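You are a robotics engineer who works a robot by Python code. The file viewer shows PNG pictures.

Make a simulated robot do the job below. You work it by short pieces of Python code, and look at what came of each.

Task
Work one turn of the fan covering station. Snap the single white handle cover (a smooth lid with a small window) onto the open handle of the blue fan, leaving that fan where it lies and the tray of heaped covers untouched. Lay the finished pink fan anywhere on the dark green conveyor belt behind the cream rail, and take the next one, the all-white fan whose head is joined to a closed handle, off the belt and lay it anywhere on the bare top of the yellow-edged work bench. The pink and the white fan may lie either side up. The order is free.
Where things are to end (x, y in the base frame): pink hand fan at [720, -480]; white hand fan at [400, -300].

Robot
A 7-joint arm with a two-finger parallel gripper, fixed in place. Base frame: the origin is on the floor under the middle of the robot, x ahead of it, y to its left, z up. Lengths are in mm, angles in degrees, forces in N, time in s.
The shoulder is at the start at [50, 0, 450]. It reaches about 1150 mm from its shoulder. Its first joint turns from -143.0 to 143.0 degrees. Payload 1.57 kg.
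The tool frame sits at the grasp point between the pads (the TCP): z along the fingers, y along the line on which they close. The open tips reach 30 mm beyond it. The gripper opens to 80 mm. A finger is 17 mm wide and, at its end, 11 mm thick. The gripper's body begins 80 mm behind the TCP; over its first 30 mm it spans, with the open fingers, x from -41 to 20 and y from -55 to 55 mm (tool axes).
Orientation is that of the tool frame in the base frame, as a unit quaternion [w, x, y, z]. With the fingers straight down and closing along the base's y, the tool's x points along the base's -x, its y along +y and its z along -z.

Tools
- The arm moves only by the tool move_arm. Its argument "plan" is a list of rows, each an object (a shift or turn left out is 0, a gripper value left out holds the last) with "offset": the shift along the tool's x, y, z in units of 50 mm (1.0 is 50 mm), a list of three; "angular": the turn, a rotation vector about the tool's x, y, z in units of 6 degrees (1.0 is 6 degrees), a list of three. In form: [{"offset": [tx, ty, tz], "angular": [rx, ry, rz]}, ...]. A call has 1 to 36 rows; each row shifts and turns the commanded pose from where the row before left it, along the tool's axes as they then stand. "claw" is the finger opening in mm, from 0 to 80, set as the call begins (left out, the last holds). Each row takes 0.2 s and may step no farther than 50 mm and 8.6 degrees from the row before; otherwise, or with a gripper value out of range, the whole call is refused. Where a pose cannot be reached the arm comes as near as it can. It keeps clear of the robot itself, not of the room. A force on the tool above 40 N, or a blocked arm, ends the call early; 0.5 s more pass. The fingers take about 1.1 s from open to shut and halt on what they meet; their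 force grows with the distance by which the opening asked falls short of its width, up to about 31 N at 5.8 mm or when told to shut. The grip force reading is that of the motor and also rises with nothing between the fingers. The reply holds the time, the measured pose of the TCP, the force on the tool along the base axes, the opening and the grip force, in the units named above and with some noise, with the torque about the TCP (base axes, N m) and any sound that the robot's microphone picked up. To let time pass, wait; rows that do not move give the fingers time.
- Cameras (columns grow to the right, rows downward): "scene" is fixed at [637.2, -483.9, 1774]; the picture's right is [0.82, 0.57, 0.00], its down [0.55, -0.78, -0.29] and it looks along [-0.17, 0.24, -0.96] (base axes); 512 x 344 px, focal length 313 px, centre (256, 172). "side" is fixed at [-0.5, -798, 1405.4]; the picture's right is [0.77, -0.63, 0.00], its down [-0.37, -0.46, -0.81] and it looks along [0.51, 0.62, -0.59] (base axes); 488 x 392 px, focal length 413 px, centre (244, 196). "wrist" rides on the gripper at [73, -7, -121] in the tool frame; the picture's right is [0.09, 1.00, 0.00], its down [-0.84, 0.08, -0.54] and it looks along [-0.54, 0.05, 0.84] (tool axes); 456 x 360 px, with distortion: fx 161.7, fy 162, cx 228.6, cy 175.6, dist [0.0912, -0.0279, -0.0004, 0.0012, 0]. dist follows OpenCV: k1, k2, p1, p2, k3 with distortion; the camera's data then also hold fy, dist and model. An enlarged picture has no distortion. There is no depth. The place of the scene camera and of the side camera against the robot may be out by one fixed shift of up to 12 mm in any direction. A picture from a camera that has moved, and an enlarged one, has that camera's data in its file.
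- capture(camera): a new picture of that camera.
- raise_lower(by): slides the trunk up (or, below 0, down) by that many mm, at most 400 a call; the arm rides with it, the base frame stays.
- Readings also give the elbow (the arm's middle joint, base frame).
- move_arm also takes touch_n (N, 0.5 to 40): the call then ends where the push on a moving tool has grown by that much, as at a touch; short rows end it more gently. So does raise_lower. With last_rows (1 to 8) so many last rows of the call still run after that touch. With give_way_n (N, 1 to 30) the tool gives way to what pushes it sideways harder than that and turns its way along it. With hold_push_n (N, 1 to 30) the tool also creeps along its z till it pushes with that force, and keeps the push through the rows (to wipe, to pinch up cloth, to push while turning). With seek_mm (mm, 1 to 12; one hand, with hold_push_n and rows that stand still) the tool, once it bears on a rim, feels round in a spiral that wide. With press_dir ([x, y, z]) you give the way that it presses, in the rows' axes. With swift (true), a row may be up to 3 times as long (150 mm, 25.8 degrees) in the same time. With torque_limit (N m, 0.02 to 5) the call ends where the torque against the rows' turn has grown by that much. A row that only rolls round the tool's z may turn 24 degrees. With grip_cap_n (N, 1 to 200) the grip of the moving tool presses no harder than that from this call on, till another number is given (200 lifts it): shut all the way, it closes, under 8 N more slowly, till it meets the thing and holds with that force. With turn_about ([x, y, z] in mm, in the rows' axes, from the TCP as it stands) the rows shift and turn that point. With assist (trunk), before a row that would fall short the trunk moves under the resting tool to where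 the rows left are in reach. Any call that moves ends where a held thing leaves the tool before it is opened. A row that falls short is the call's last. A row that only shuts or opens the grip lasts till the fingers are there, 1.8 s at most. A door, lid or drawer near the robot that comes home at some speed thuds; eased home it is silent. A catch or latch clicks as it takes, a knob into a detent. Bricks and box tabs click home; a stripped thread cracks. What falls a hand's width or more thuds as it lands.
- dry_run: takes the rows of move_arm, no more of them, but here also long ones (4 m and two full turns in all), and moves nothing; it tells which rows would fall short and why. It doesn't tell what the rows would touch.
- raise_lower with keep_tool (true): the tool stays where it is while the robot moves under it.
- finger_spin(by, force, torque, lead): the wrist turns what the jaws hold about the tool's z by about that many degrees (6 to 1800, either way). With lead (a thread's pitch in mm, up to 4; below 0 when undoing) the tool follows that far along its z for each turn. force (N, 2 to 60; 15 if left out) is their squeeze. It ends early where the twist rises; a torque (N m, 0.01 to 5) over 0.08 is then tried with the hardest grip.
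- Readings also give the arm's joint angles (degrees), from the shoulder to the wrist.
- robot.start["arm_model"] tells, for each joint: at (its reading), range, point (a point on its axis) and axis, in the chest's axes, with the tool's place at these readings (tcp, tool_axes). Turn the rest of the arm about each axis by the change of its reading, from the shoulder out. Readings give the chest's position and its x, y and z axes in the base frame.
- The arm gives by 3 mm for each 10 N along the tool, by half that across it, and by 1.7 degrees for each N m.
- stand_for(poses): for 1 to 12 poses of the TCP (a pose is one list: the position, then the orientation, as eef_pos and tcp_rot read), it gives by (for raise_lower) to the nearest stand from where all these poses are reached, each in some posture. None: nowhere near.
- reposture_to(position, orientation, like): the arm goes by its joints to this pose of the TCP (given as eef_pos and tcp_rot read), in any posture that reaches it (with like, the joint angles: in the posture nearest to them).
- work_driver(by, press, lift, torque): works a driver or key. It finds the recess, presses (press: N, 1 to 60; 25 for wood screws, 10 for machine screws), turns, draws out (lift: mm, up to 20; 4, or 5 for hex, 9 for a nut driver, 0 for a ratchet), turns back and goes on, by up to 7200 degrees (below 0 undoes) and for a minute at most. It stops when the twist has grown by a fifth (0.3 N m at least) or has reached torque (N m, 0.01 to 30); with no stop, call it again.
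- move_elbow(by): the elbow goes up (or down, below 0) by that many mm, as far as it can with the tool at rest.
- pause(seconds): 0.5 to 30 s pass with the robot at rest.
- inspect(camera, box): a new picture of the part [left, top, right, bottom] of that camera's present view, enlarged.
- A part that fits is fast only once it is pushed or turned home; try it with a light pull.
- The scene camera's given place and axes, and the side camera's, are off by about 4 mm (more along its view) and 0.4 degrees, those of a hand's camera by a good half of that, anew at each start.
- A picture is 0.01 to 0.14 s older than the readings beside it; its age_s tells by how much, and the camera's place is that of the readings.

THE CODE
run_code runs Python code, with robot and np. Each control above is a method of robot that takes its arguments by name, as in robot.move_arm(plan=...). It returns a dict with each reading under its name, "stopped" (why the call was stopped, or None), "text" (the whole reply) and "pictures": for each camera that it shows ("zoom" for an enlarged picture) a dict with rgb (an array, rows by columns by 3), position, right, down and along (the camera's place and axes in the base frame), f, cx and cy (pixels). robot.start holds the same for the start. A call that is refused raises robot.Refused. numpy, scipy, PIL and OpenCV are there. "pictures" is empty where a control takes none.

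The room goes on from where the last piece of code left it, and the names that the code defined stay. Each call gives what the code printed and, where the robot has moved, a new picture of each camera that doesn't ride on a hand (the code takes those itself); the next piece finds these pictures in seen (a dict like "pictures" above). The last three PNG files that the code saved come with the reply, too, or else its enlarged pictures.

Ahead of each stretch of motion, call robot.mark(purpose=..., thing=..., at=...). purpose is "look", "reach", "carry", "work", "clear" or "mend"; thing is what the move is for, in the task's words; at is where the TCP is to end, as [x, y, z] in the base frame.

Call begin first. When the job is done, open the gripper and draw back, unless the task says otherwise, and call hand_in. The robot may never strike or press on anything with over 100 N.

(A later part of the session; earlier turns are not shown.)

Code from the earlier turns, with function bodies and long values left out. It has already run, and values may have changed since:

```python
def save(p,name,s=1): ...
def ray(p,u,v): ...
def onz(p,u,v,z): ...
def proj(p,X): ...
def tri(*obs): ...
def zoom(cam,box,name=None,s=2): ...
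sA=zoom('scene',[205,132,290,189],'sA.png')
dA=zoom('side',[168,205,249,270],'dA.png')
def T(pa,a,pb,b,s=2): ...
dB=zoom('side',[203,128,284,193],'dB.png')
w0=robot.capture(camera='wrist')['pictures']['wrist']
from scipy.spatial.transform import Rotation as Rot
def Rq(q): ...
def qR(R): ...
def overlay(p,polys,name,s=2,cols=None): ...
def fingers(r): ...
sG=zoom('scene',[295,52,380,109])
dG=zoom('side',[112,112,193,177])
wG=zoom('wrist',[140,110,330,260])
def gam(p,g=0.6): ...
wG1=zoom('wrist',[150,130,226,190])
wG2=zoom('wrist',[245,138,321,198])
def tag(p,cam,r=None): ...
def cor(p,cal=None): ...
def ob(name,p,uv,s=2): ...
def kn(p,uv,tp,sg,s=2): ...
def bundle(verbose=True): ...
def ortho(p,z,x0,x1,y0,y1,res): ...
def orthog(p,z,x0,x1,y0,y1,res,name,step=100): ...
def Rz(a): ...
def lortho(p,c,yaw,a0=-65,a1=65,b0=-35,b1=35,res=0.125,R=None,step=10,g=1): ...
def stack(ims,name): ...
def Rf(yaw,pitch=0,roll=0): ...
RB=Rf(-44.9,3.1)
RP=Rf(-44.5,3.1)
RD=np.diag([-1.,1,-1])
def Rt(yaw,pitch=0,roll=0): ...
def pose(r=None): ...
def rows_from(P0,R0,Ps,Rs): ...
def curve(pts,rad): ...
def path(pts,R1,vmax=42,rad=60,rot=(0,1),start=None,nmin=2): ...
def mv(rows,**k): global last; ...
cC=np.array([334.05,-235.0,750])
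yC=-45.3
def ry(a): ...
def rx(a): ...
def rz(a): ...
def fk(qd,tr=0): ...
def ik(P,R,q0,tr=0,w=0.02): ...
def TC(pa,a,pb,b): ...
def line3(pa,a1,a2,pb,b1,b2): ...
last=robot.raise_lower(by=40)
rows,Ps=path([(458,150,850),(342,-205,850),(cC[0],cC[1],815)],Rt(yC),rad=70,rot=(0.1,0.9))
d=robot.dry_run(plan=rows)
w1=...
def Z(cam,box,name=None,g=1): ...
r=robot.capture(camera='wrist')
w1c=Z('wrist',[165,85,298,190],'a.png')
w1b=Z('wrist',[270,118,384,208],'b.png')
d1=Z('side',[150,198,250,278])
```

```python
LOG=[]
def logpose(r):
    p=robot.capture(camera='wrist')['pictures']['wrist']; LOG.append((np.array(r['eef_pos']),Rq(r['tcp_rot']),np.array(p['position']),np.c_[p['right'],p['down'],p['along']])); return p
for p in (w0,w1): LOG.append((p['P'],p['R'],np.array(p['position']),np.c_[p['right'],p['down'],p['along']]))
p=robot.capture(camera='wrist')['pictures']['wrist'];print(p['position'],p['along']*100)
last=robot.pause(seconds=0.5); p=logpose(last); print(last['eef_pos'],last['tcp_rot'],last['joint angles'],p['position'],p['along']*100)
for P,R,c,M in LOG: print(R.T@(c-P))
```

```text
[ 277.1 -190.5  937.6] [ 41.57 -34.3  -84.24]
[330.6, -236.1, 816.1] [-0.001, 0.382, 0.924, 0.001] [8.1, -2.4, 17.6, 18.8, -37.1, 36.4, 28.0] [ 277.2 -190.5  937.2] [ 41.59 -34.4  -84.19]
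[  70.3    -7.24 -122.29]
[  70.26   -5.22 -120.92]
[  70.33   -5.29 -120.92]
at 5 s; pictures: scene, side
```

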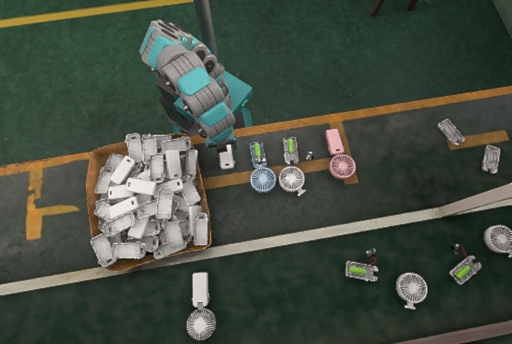

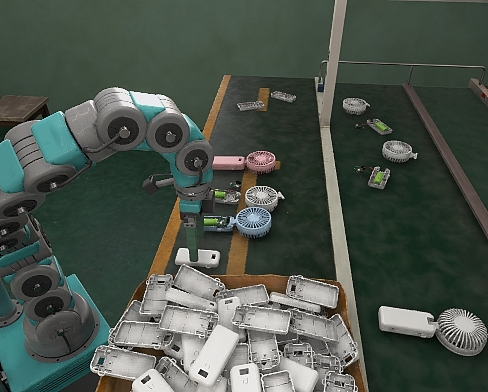

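```python
MT=np.mean([R.T@M for P,R,c,M in LOG],axis=0); MT=Rot.from_matrix(MT).as_matrix(); CT=np.array([73,-7,-121.])
def campose(p):
    R=Rot.from_matrix(np.c_[p['right'],p['down'],p['along']]@MT.T).as_matrix(); return np.array(p['position'])-R@CT,R
for p in (wG,wG1,wG2,w0,sG,dG): p['P'],p['R']=campose(w0)
for p in (w1,w1c,w1b,d1): p['P'],p['R']=campose(w1)
PT=bundle()
def pose(r=None): return campose(robot.capture(camera='wrist')['pictures']['wrist'])
def Z(cam,box,name=None,g=1):
    p=tag(robot.inspect(camera=cam,box=box)['pictures']['zoom'],cam); p['P'],p['R']=pose()
    if name: save(gam(p,g),name,2)
    return p
print(pose())
cB=(PT['scrL']+PT['scrR'])/2-RB@[38.8,0,0]; print(cB)
stack([lortho(p,cB,0,R=RB,b0=-28,b1=28,a0=-55,a1=55) for p in (sA,dA,w1b)],'o1.png')
wc=np.mean([PT[n] for n in('w1','w2','w3','w4')],axis=0); cC=wc-Rz(yC)@[33.7,0,10.5]; print(cC)
stack([lortho(p,cC+[0,0,1],yC,b0=-28,b1=28,a0=-55,a1=55) for p in (sA,dA,w1c)],'o2.png')
```

```text
w1 [ 351.93 -260.75  759.83] [0.1, 0.1, 0.1]
w2 [ 361.74 -250.61  759.84] [0.2, 0.2, 0.0]
w3 [ 367.68 -256.6   760.1 ] [0.4, 0.2, 0.3]
w4 [ 357.94 -266.58  759.9 ] [0.3, 0.2, 0.2]
scrL [ 440.38 -209.98  766.68] [0.1, 0.1]
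scrR [ 465.8  -184.49  767.2 ] [0.4, 0.1, 0.2]
btn [ 440.26 -184.54  770.62] [0.1, 0.2, 0.2]
spot [ 348.61 -184.81  749.46] [0.2, 0.2, 0.2]
pwin [639.96  -4.74 777.84] [0.1, 0.1]
phub [682.72 -46.81 786.48] [0.1, 0.1]
whub [ 591.51 -697.36  783.75] [0.1, 0.1]
wn1 [ 547.3  -655.15  776.88] [0.1, 0.1]
wn2 [ 559.15 -645.48  777.13] [0.0, 0.0]
kn wrist [ 0.13 -0.09]
kn wrist [-0.12 -0.17]
kn side [ 0.01 -0.08]
kn scene [ 0.53 -1.4 ]
kn wrist [0.15 0.2 ]
kn wrist [-0.28  0.14]
kn side [-0.68 -0.23]
{'scene': array([-2.71,  0.88,  4.86,  0.34,  0.08, -0.24]), 'side': array([ 0.77,  2.58,  1.37, -0.2 ,  0.19,  0.08]), 'wrist': array([-4.13, -0.63, -1.06,  0.01,  0.08, -0.14])}
(array([ 333.69, -236.95,  816.08]), array([[-0.71,  0.71, -0.  ],
       [ 0.71,  0.71,  0.  ],
       [ 0.  ,  0.  , -1.  ]]))
[ 425.64 -169.89  764.84]
[ 336.12 -234.68  749.42]
at 5 s; pictures: o1.png, o2.png
```

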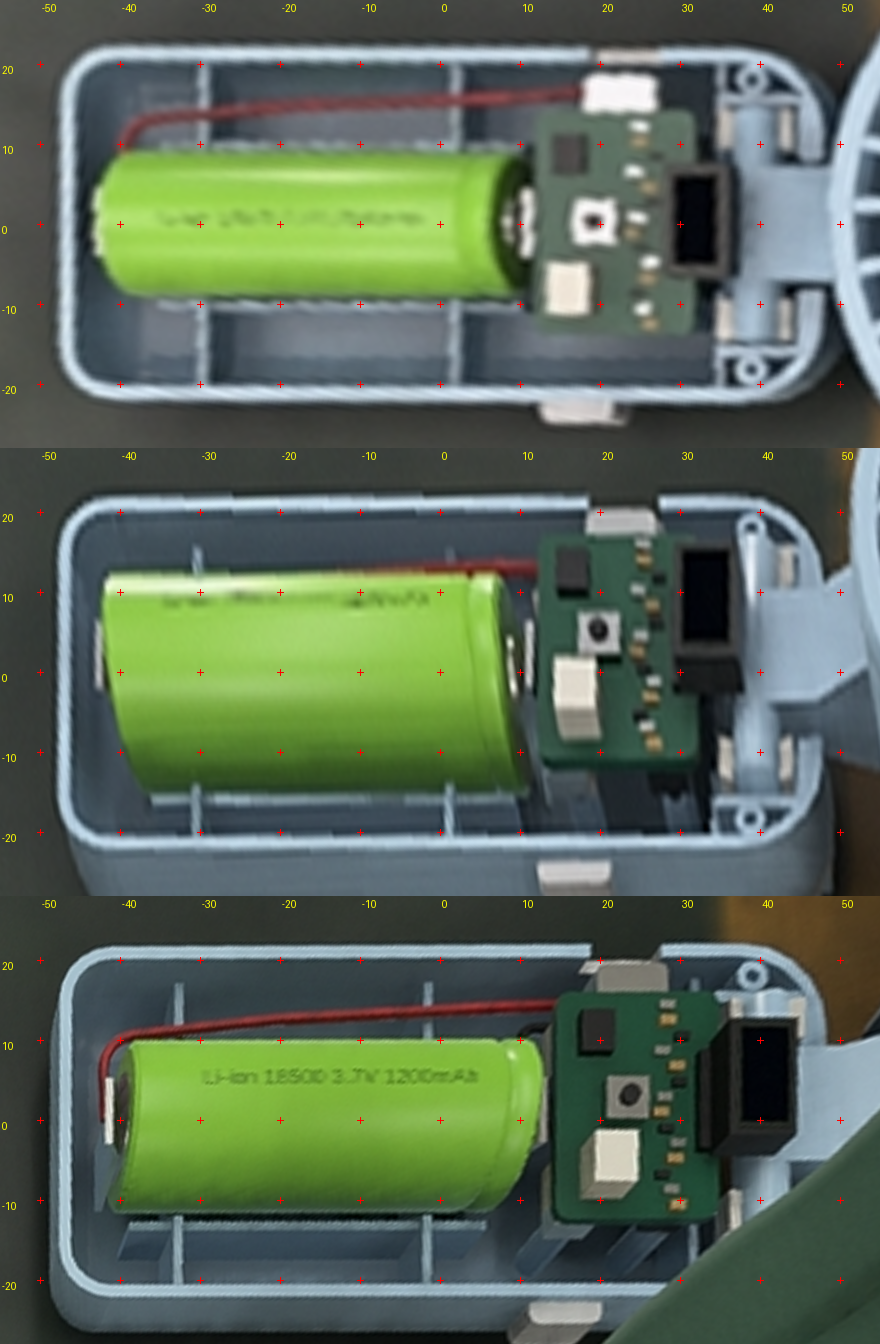

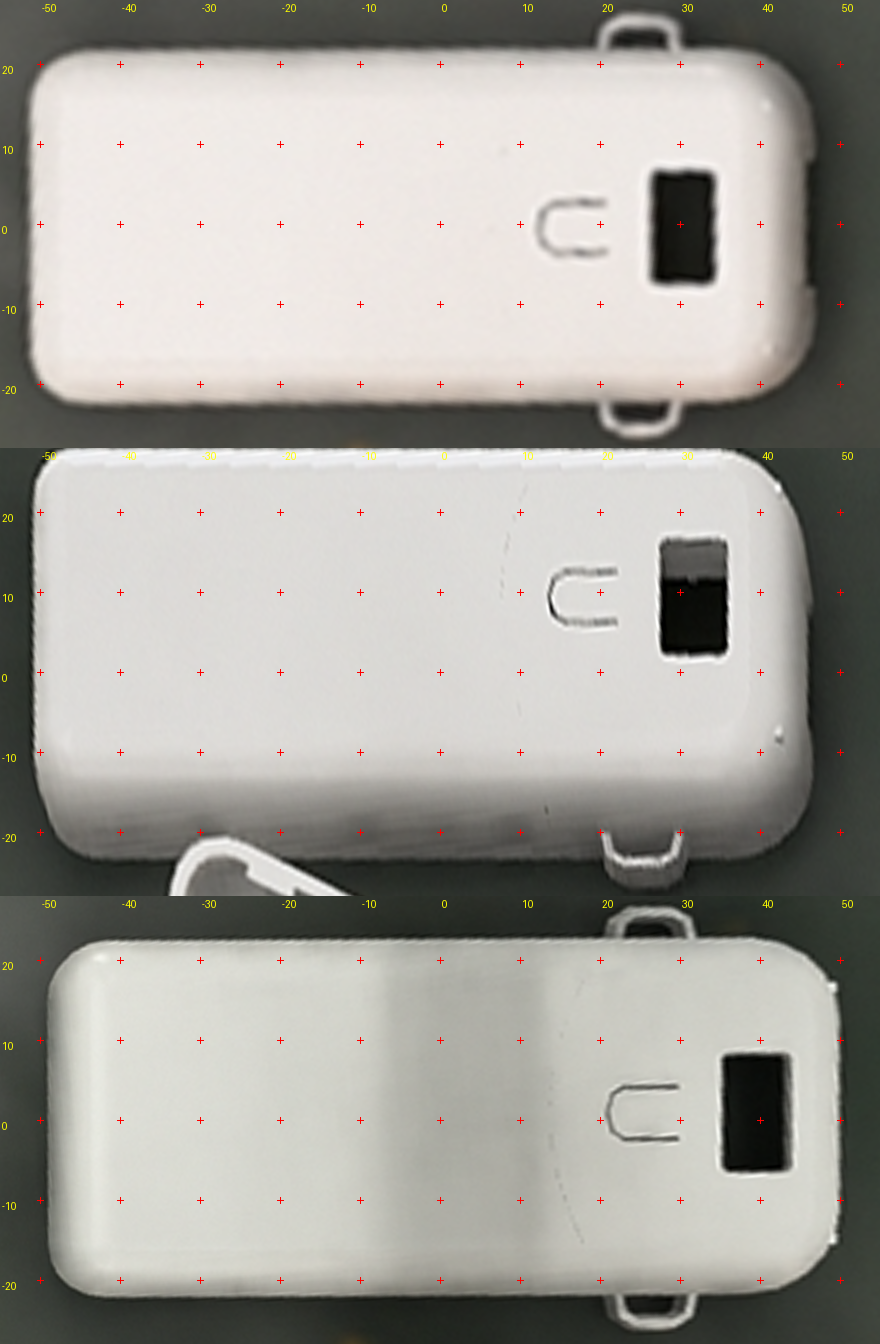

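```python
cC=wc-Rz(yC)@[35.0,0,10.4]; cB=cB+RB@[0.1,0,0]; print(cC,cB)
def mv(rows,**k):
    global last
    last=robot.move_arm(plan=rows,**k)
    print('\n'.join(l for l in last['text'].split('\n') if not l.startswith(('chest','elbow','joints allow'))))
    P,R=pose(); print('campose',P,'ypr',Rot.from_matrix(R@RD).as_euler('ZYX',degrees=True)*[1,-1,1]); return last
rows,Ps=path([(cC[0],cC[1],780.4)],Rt(yC),vmax=10)
mv(rows,touch_n=5)
w2=Z('wrist',[150,70,321,205],'a.png'); d2=Z('side',[160,215,241,280],'b.png')
```

```text
[ 335.2  -233.76  749.52] [ 425.71 -169.96  764.85]
clock: 6.9
eef_pos: [336.3, -232.8, 780.8]
tcp_rot: [-0.001, 0.386, 0.922, 0.001]
contact_force: [0.3, -0.1, 0.4]
wrist_torque: [0.0, 0.0, -0.01]
width: 62.1
grasp_force: 0.0
joint angles: [11.1, -2.4, 18.6, 21.0, -37.7, 34.0, 30.6]
trunk travel left (down, up): [-210.0, 0.0]
campose [ 337.88 -233.82  781.02] ypr [-45.35  -0.13  -0.07]
at 7 s; pictures: scene, side, a.png, b.png
```

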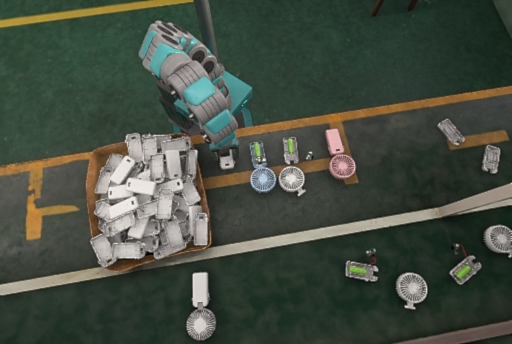

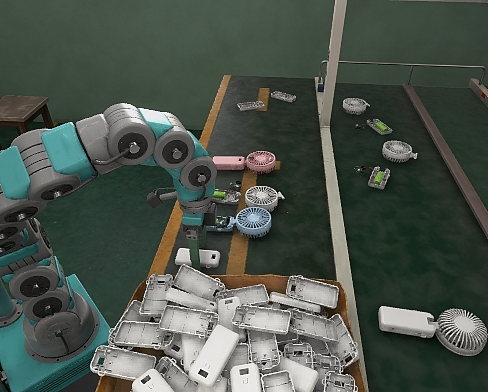

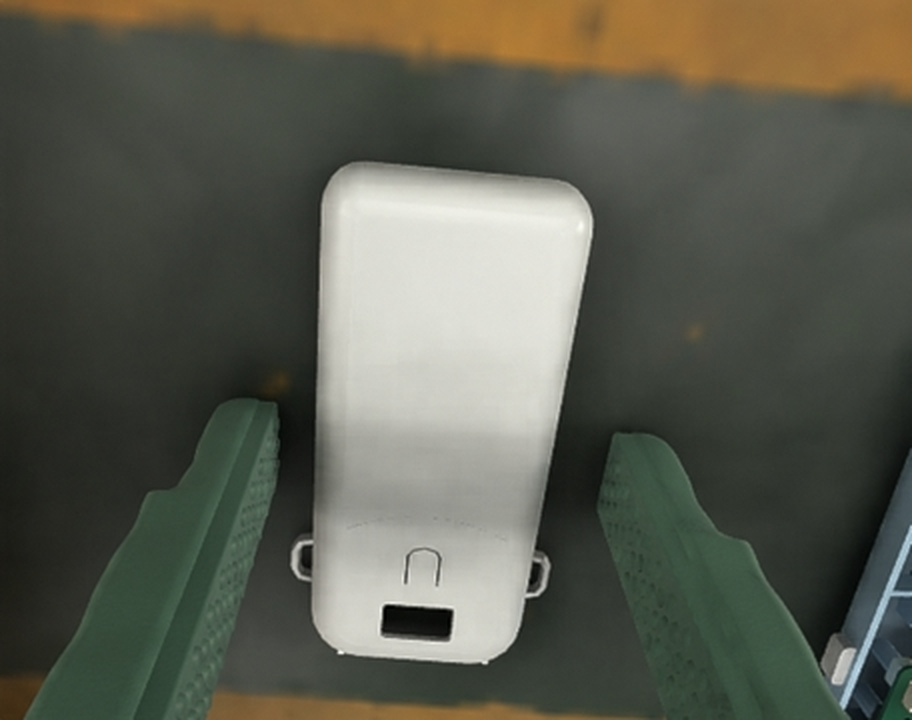

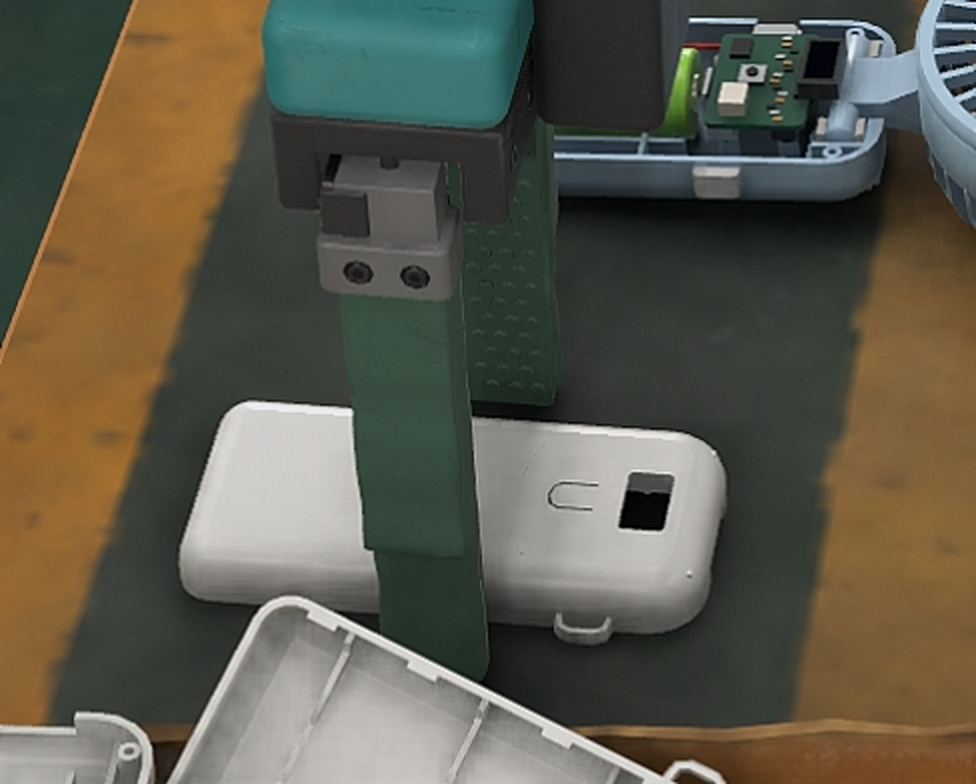

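```python
mv([{'offset':[0,-1.2/50,0.5/50]},{},{}],claw=35)
w3=Z('wrist',[150,70,321,205],'a.png'); d3=Z('side',[160,215,241,280],'b.png')
```

```text
clock: 7.6
eef_pos: [335.5, -234.5, 779.8]
tcp_rot: [-0.001, 0.386, 0.922, 0.001]
contact_force: [-0.3, 0.0, 0.4]
mean force: [0.31, 0.47, 0.91]
wrist_torque: [0.02, -0.02, 0.01]
width: 43.3
grasp_force: 25.0
joint angles: [11.2, -2.4, 18.6, 21.0, -37.8, 34.1, 30.5]
trunk travel left (down, up): [-210.0, 0.0]
campose [ 336.92 -235.49  781.19] ypr [-45.42  -0.17  -0.04]
at 8 s; pictures: scene, side, a.png, b.png
```

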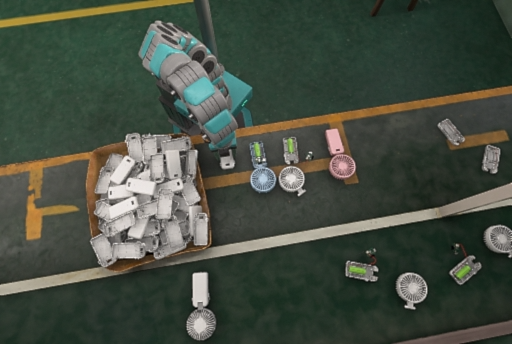

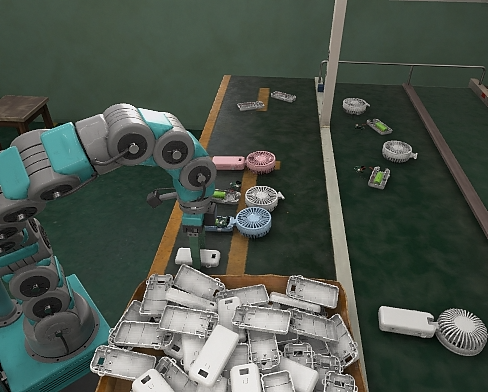

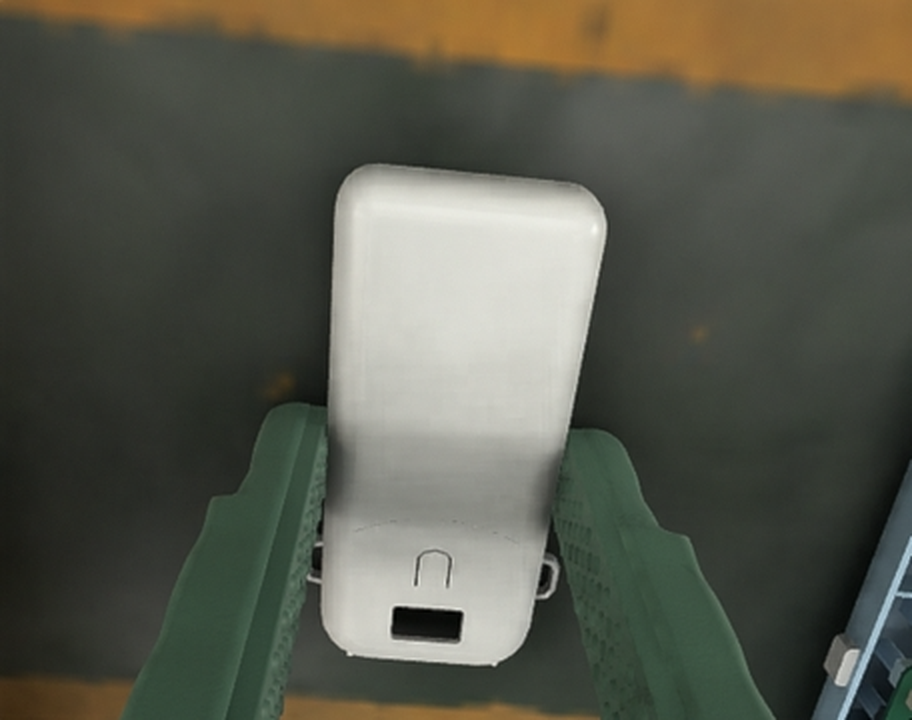

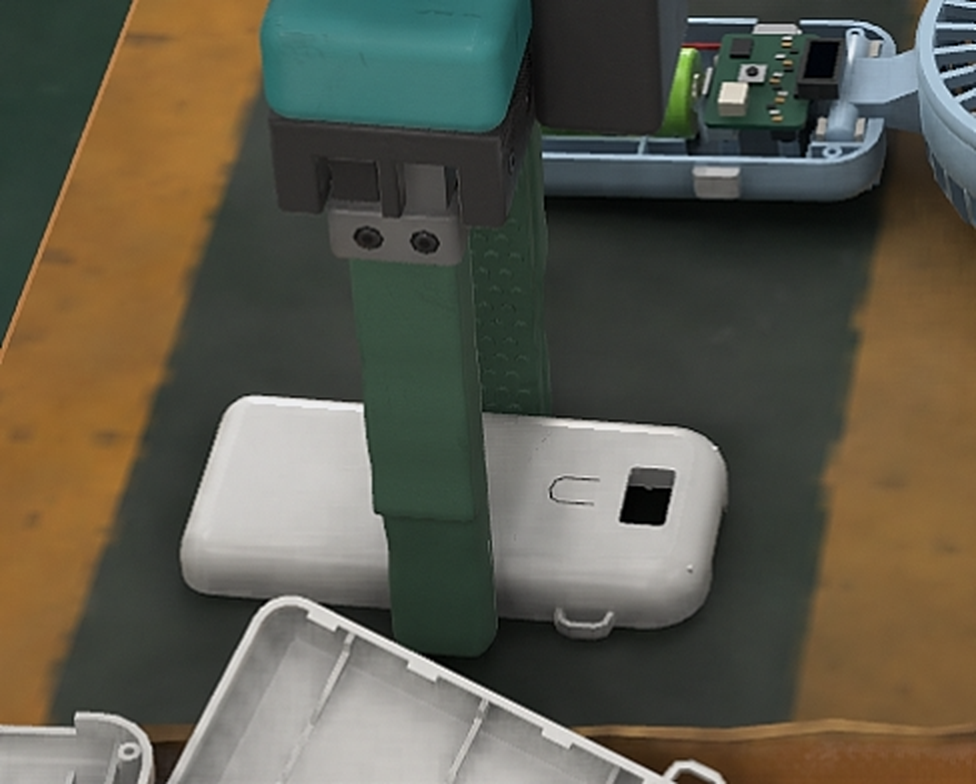

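```python
W=np.array([TC(w3,a,d3,b)[0] for a,b in zip([(393,605),(462,610),(460,643),(391,639)],[(619,522),(629,467),(675,469),(666,525)])]); print(W, W.mean(0)-wc)
P,R=pose(); cC2=W.mean(0)-Rz(-45.4)@[35,0,10.4]
Hc=R.T@(cC2-P); HR=R.T@Rz(-45.4); print(Hc)
def tool_for(c,Rc): 
    R=Rc@HR.T; return c-R@Hc,R
Pg,Rg=tool_for(cB,RB); print(Pg)
Ph=Pg+RB[:,2]*15
rows,Ps=path([(P[0],P[1],826),(Ph[0]-.8,Ph[1]+.8,826),Ph],Rg,vmax=26,rad=30,rot=(0.2,0.9))
d=robot.dry_run(plan=rows); print(d['text']); print(Ps)
if d['text'].startswith('every'):
    robot.mark(purpose='carry',thing='white handle cover',at=[float(a) for a in Pg])
    mv(rows)
    w4=Z('wrist',[150,70,321,205],'a.png'); d4=Z('side',[178,182,259,247],'b.png'); s4=Z('scene',[215,125,300,182],'c.png')
```

```text
[[ 352.04 -260.65  761.05]
 [ 361.47 -250.79  761.45]
 [ 367.78 -256.34  761.23]
 [ 358.2  -266.55  760.95]] [0.05 0.05 1.25]
[ 2.36  0.15 30.42]
[ 426.19 -170.61  795.35]
every row is in reach
[[ 336.92 -235.49  785.81]
 [ 337.03 -235.41  799.7 ]
 [ 344.42 -229.84  820.14]
 [ 361.92 -216.65  826.  ]
 [ 380.4  -202.71  826.  ]
 [ 398.89 -188.78  826.  ]
 [ 417.31 -175.1   823.75]
 [ 425.34 -169.83  814.95]
 [ 425.61 -170.04  810.33]]
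clock: 9.9
eef_pos: [425.2, -168.0, 809.4]
tcp_rot: [0.026, 0.382, 0.924, -0.01]
contact_force: [1.1, -0.6, -1.1]
wrist_torque: [-0.03, 0.01, -0.02]
width: 43.0
grasp_force: 30.5
joint angles: [2.0, 0.3, 12.4, 18.6, -27.5, 33.5, 36.0]
trunk travel left (down, up): [-210.0, 0.0]
campose [ 426.97 -167.2   810.29] ypr [-45.09   3.21   0.12]
at 10 s; pictures: scene, side, a.png, b.png, c.png
```

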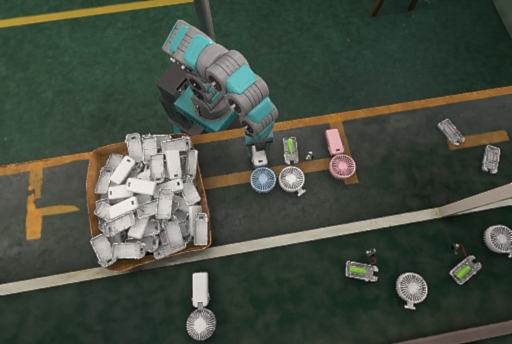

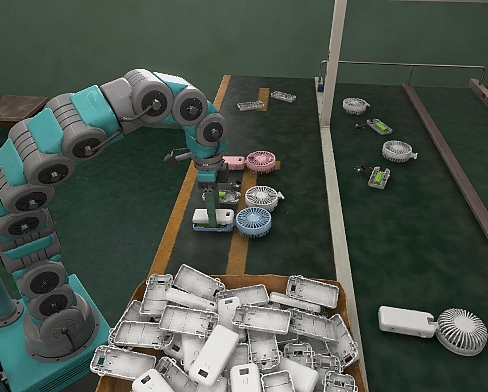

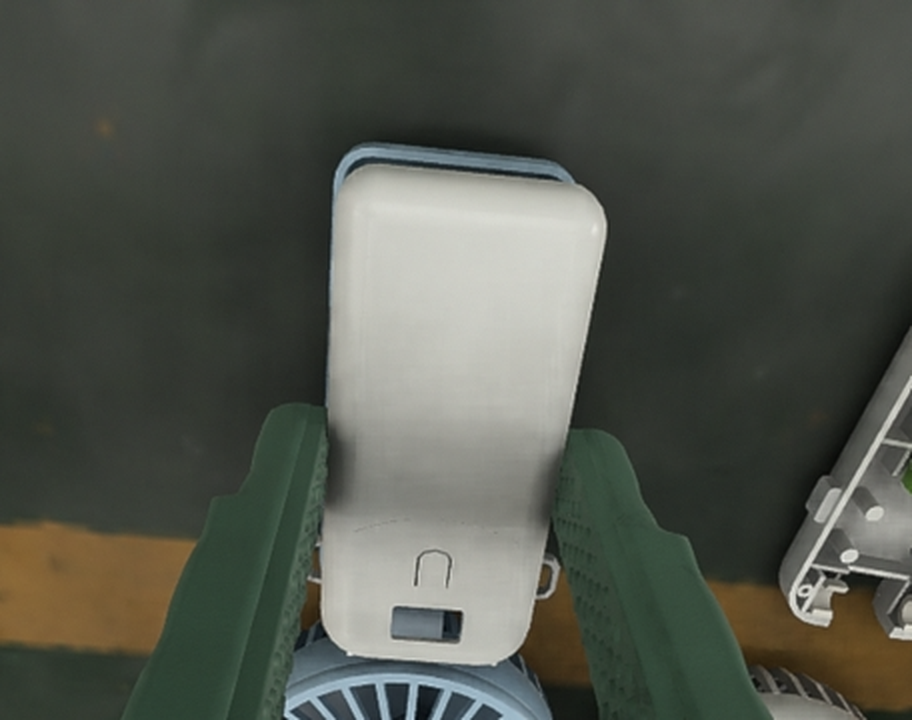

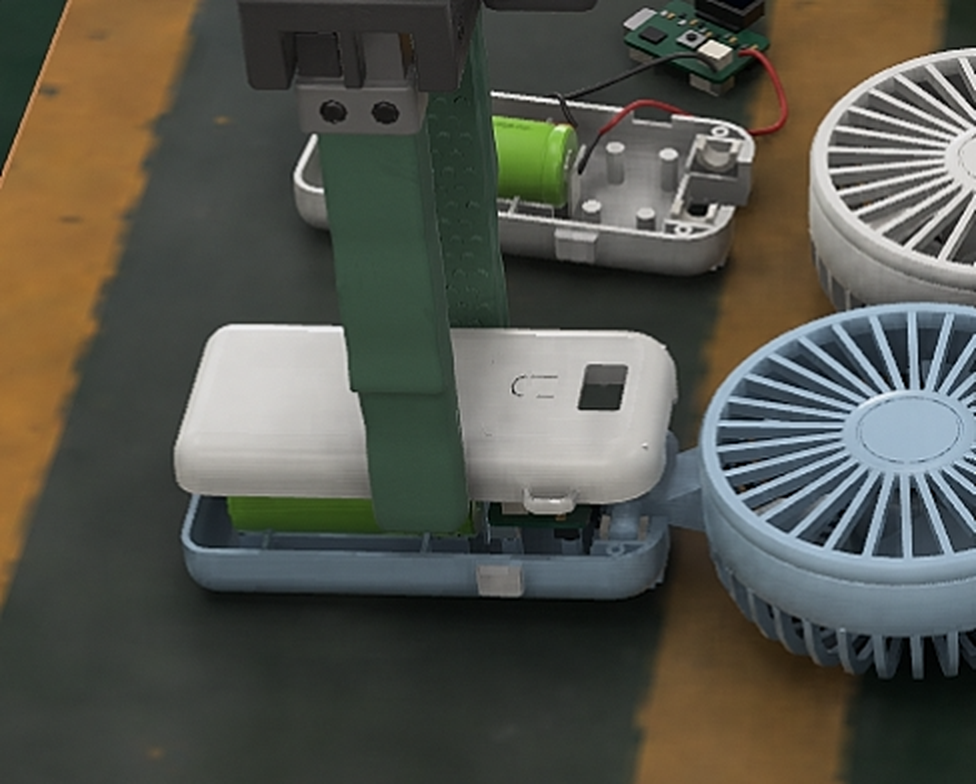

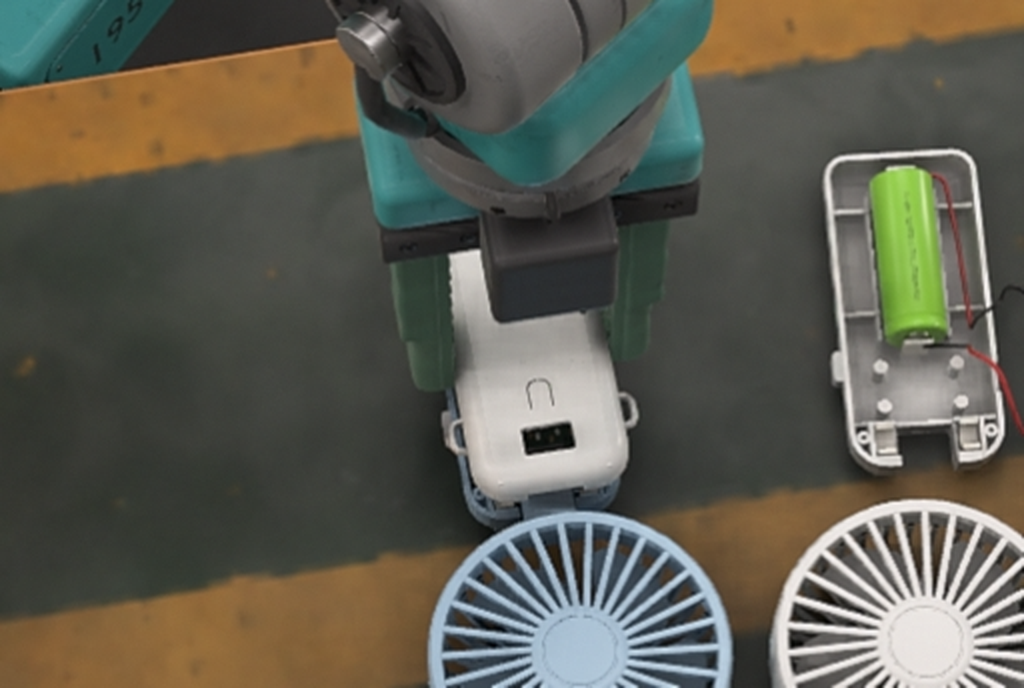

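```python
W=np.array([TC(s4,a,d4,b)[0] for a,b in zip([(522,429),(571,421),(575,448),(526,456)],[(578,409),(586,364),(628,365),(622,410)])]); print('win in blue',RB.T@(W.mean(0)-cB)-[35,0,10.4])
P,R=pose(); cc=P+R@Hc; Rc=R@HR; print('cover in blue by campose',RB.T@(cc-cB), Rot.from_matrix(RB.T@Rc).as_euler('ZYX',degrees=True))
w4t=Z('wrist',[200,85,276,145])
k=dict(b0=-28,b1=28,a0=-55,a1=55)
stack([lortho(w4t,cB,0,R=RB,**k),lortho(w4,cc,0,R=Rc,**k),lortho(w4,cc+Rc[:,2]*10.4,0,R=Rc,**k)],'o1.png')
RV=RB@rx(np.pi/2)
stack([lortho(d4,cB-RB[:,1]*22,0,R=RV,b0=-20,b1=40,a0=-55,a1=55),lortho(dB,PT['pwin']-RP@[35,22,10.4],0,R=RP@rx(np.pi/2),b0=-20,b1=40,a0=-55,a1=55)],'o2.png')
```

```text
win in blue [ 0.77  1.68 13.95]
cover in blue by campose [-0.9   3.06 15.  ] [-0.17 -0.27  0.15]
at 10 s; pictures: o1.png, o2.png
```

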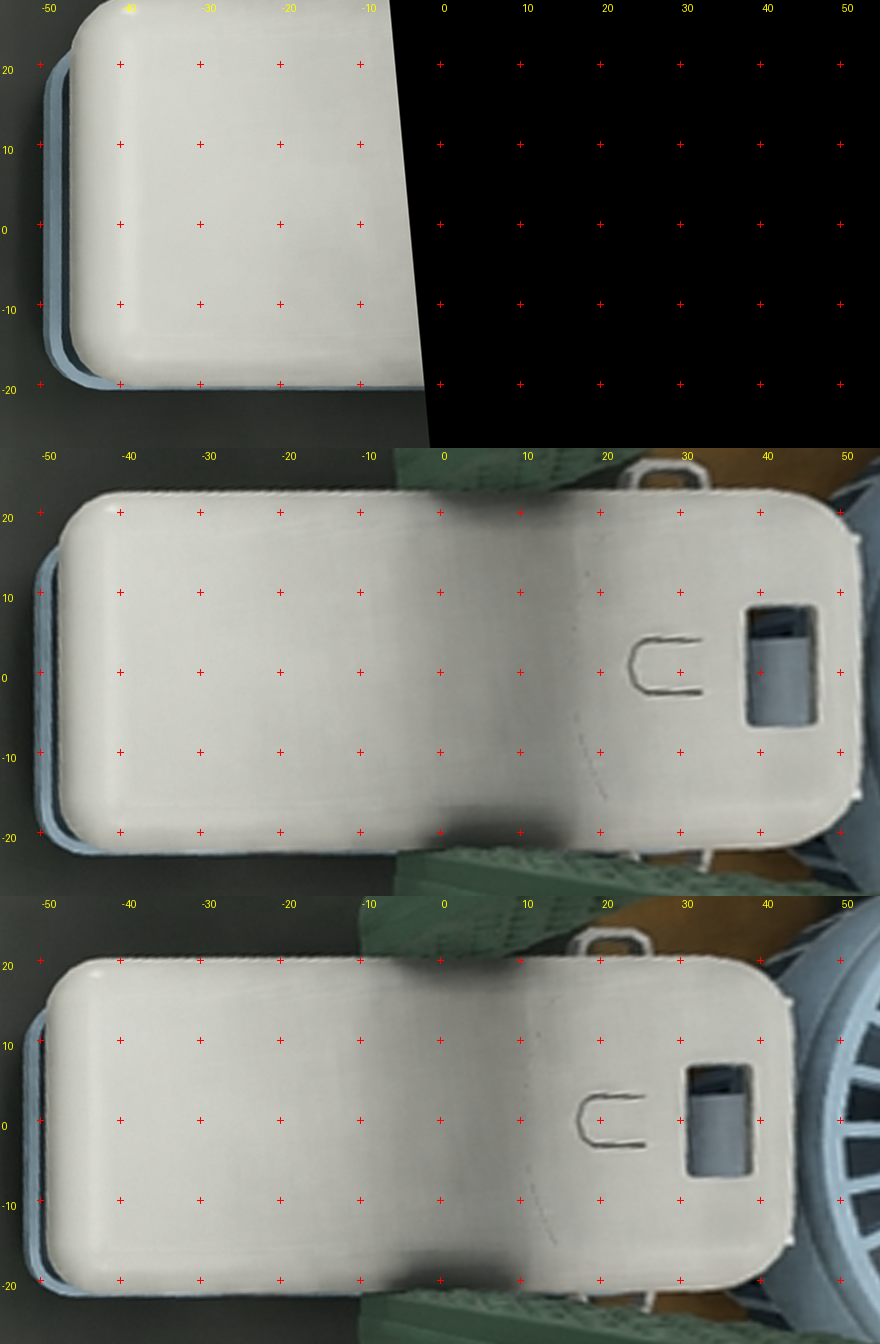

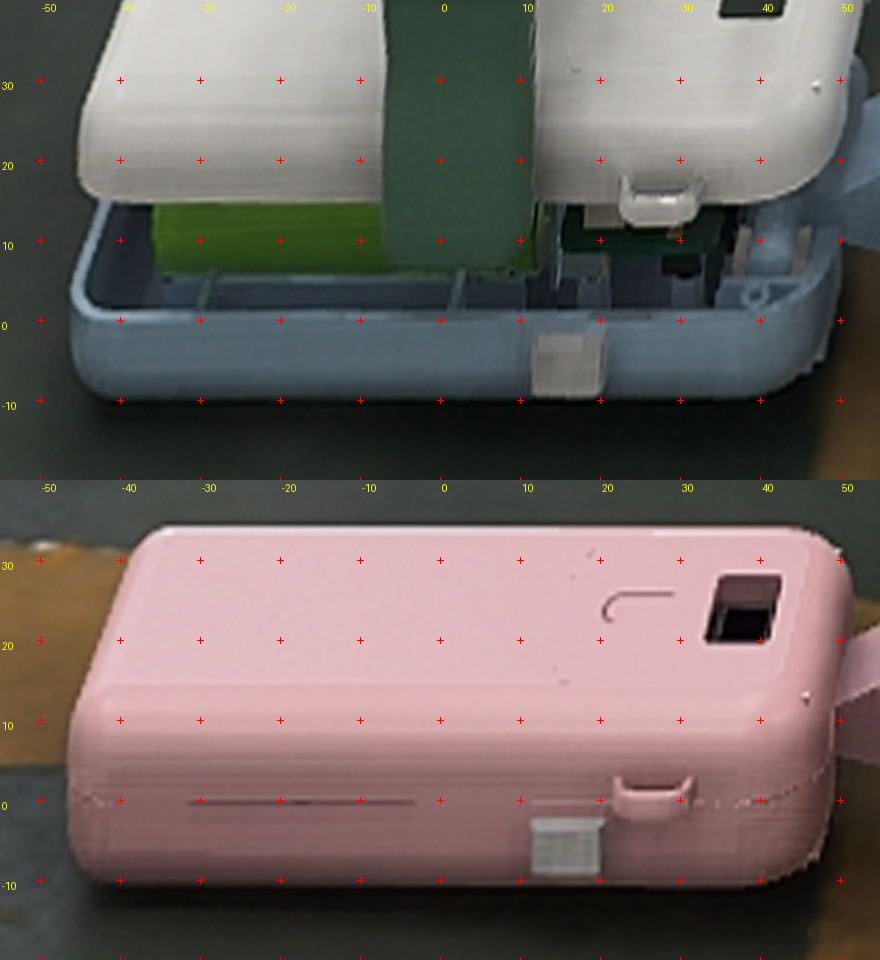

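```python
def rel(dB,n=1,ang=None):
    P,R=pose(); o=R.T@(RB@np.array(dB,float))/50/n
    return [{'offset':[float(a) for a in o]} for i in range(n)]
mv(rel([-0.55,-1.6,-5],2)+rel([0,0,-4.5],2))
def look():
    global w4,d4,s4,w4t
    w4=Z('wrist',[150,70,321,205]); d4=Z('side',[178,182,259,247]); s4=Z('scene',[215,125,300,182]); w4t=Z('wrist',[200,85,276,145])
def show(gap):
    k=dict(b0=-28,b1=28,a0=-55,a1=55)
    stack([lortho(s4,cB+RB[:,2]*(10.4+gap),0,R=RB,**k),lortho(d4,cB+RB[:,2]*(10.4+gap),0,R=RB,**k)],'o1.png')
    stack([lortho(d4,cB-RB[:,1]*22,0,R=RV,b0=-20,b1=40,a0=-55,a1=55),lortho(w4,cB,0,R=RB,**k)],'o2.png')
    P,R=pose(); cc=P+R@Hc; Rc=R@HR; print('cover in blue by campose',RB.T@(cc-cB), Rot.from_matrix(RB.T@Rc).as_euler('ZYX',degrees=True))
look(); show(4.5)
```

```text
clock: 11.1
eef_pos: [423.6, -168.9, 798.5]
tcp_rot: [0.026, 0.382, 0.924, -0.01]
contact_force: [0.0, -0.4, 0.0]
wrist_torque: [0.01, -0.02, 0.02]
width: 43.0
grasp_force: 31.1
joint angles: [2.9, 0.1, 12.7, 19.3, -27.8, 32.9, 36.3]
trunk travel left (down, up): [-210.0, 0.0]
campose [ 425.31 -170.42  799.46] ypr [-45.11   3.26   0.03]
cover in blue by campose [-0.36 -0.44  4.13] [-0.19 -0.33  0.06]
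at 11 s; pictures: scene, side, o1.png, o2.png
```

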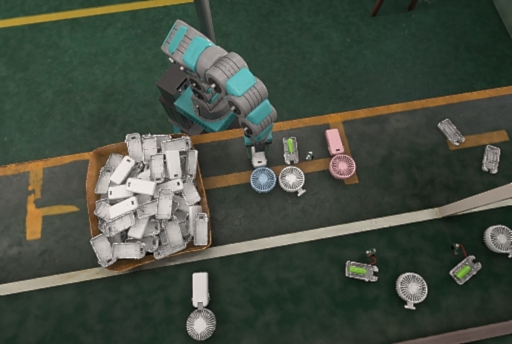

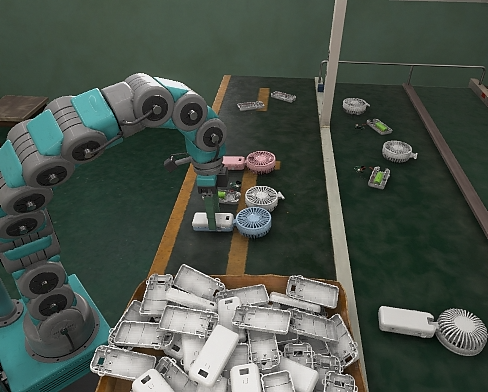

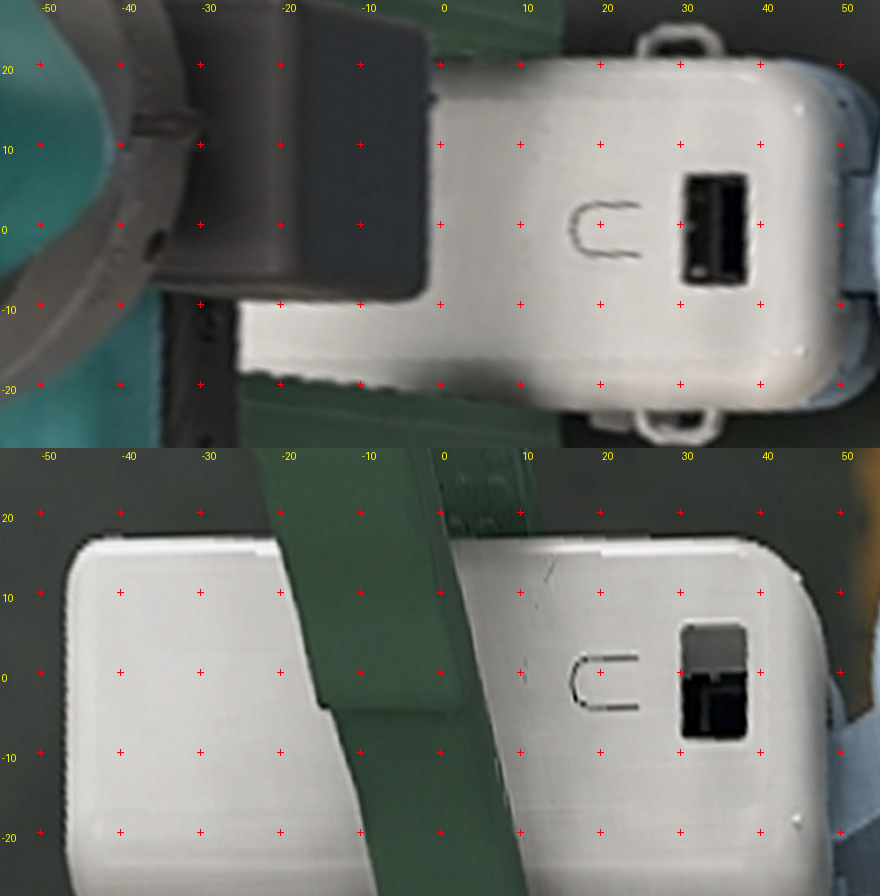

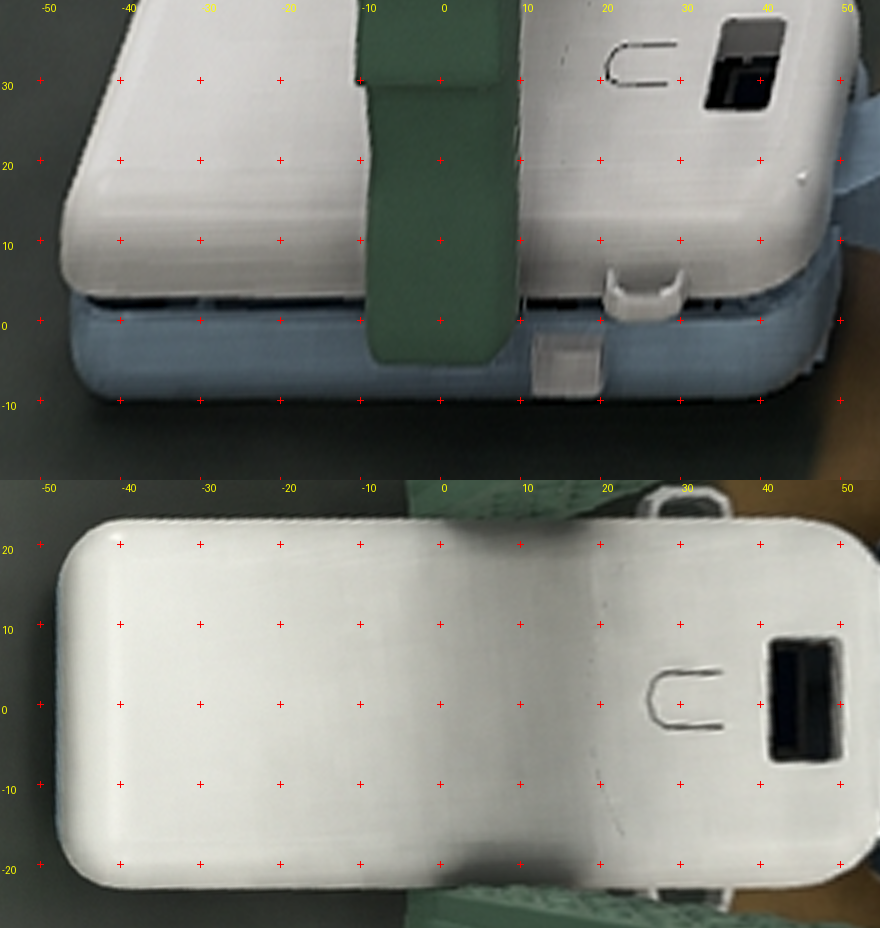

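```python
mv(rel([0.8,0.55,-1.0],1)+rel([0,0,-1.3],1),touch_n=4)
look(); show(1.7)
```

```text
clock: 12.0
eef_pos: [423.6, -169.7, 796.4]
tcp_rot: [0.026, 0.382, 0.924, -0.01]
contact_force: [0.3, 1.0, 0.4]
wrist_torque: [-0.02, -0.03, 0.02]
width: 43.0
grasp_force: 31.0
joint angles: [3.0, 0.1, 12.8, 19.4, -27.9, 32.7, 36.3]
trunk travel left (down, up): [-210.0, 0.0]
campose [ 425.8  -170.92  797.3 ] ypr [-45.01   3.3    0.  ]
cover in blue by campose [ 0.24 -0.47  1.93] [-0.09 -0.37  0.03]
at 12 s; pictures: scene, side, o1.png, o2.png
```

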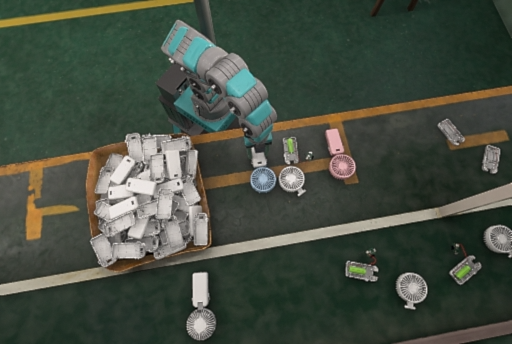

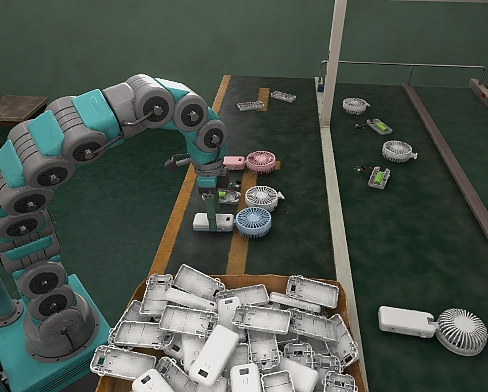

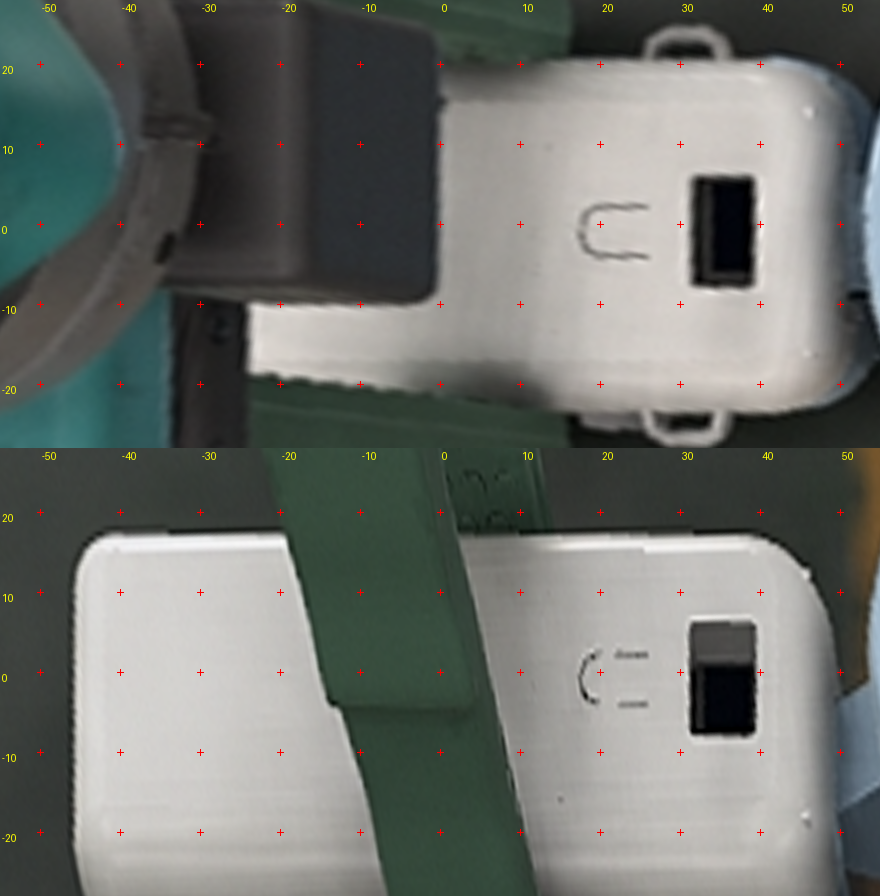

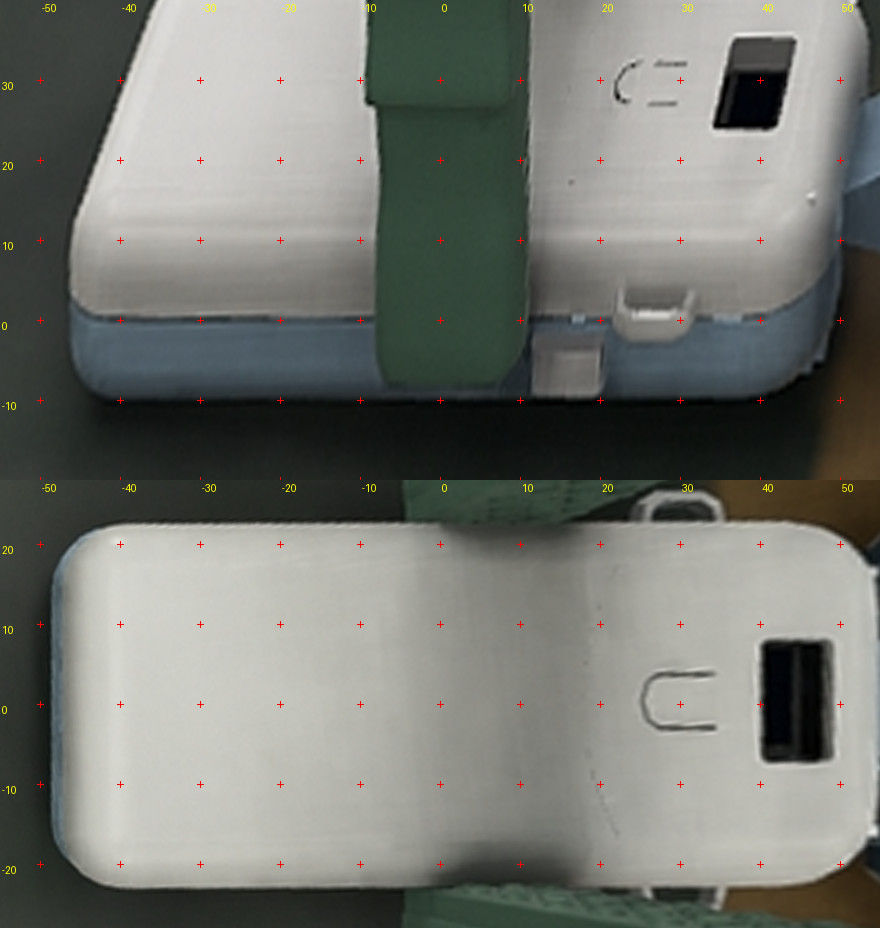

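```python
robot.mark(purpose='work',thing='white handle cover',at=[float(a) for a in Pg])
mv(rel([-0.1,0.65,-0.4],1)+rel([0,0,-1.6],2)+rel([0,0,-7],5)+[{},{}],touch_n=27)
look(); show(0)
```

```text
clock: 14.1
eef_pos: [424.9, -169.7, 795.9]
tcp_rot: [0.028, 0.383, 0.923, -0.011]
contact_force: [-2.6, -1.8, 16.6]
mean force: [-1.9, -1.0, 16.4]
wrist_torque: [-0.06, 0.07, -0.06]
width: 43.0
grasp_force: 30.7
joint angles: [3.1, 0.2, 12.7, 19.5, -27.8, 32.5, 36.5]
trunk travel left (down, up): [-210.0, 0.0]
campose [ 426.07 -169.33  796.37] ypr [-45.12   3.5   -0.07]
cover in blue by campose [-0.63  0.81  1.04] [-0.2  -0.56 -0.04]
at 14 s; pictures: scene, side, o1.png, o2.png
```

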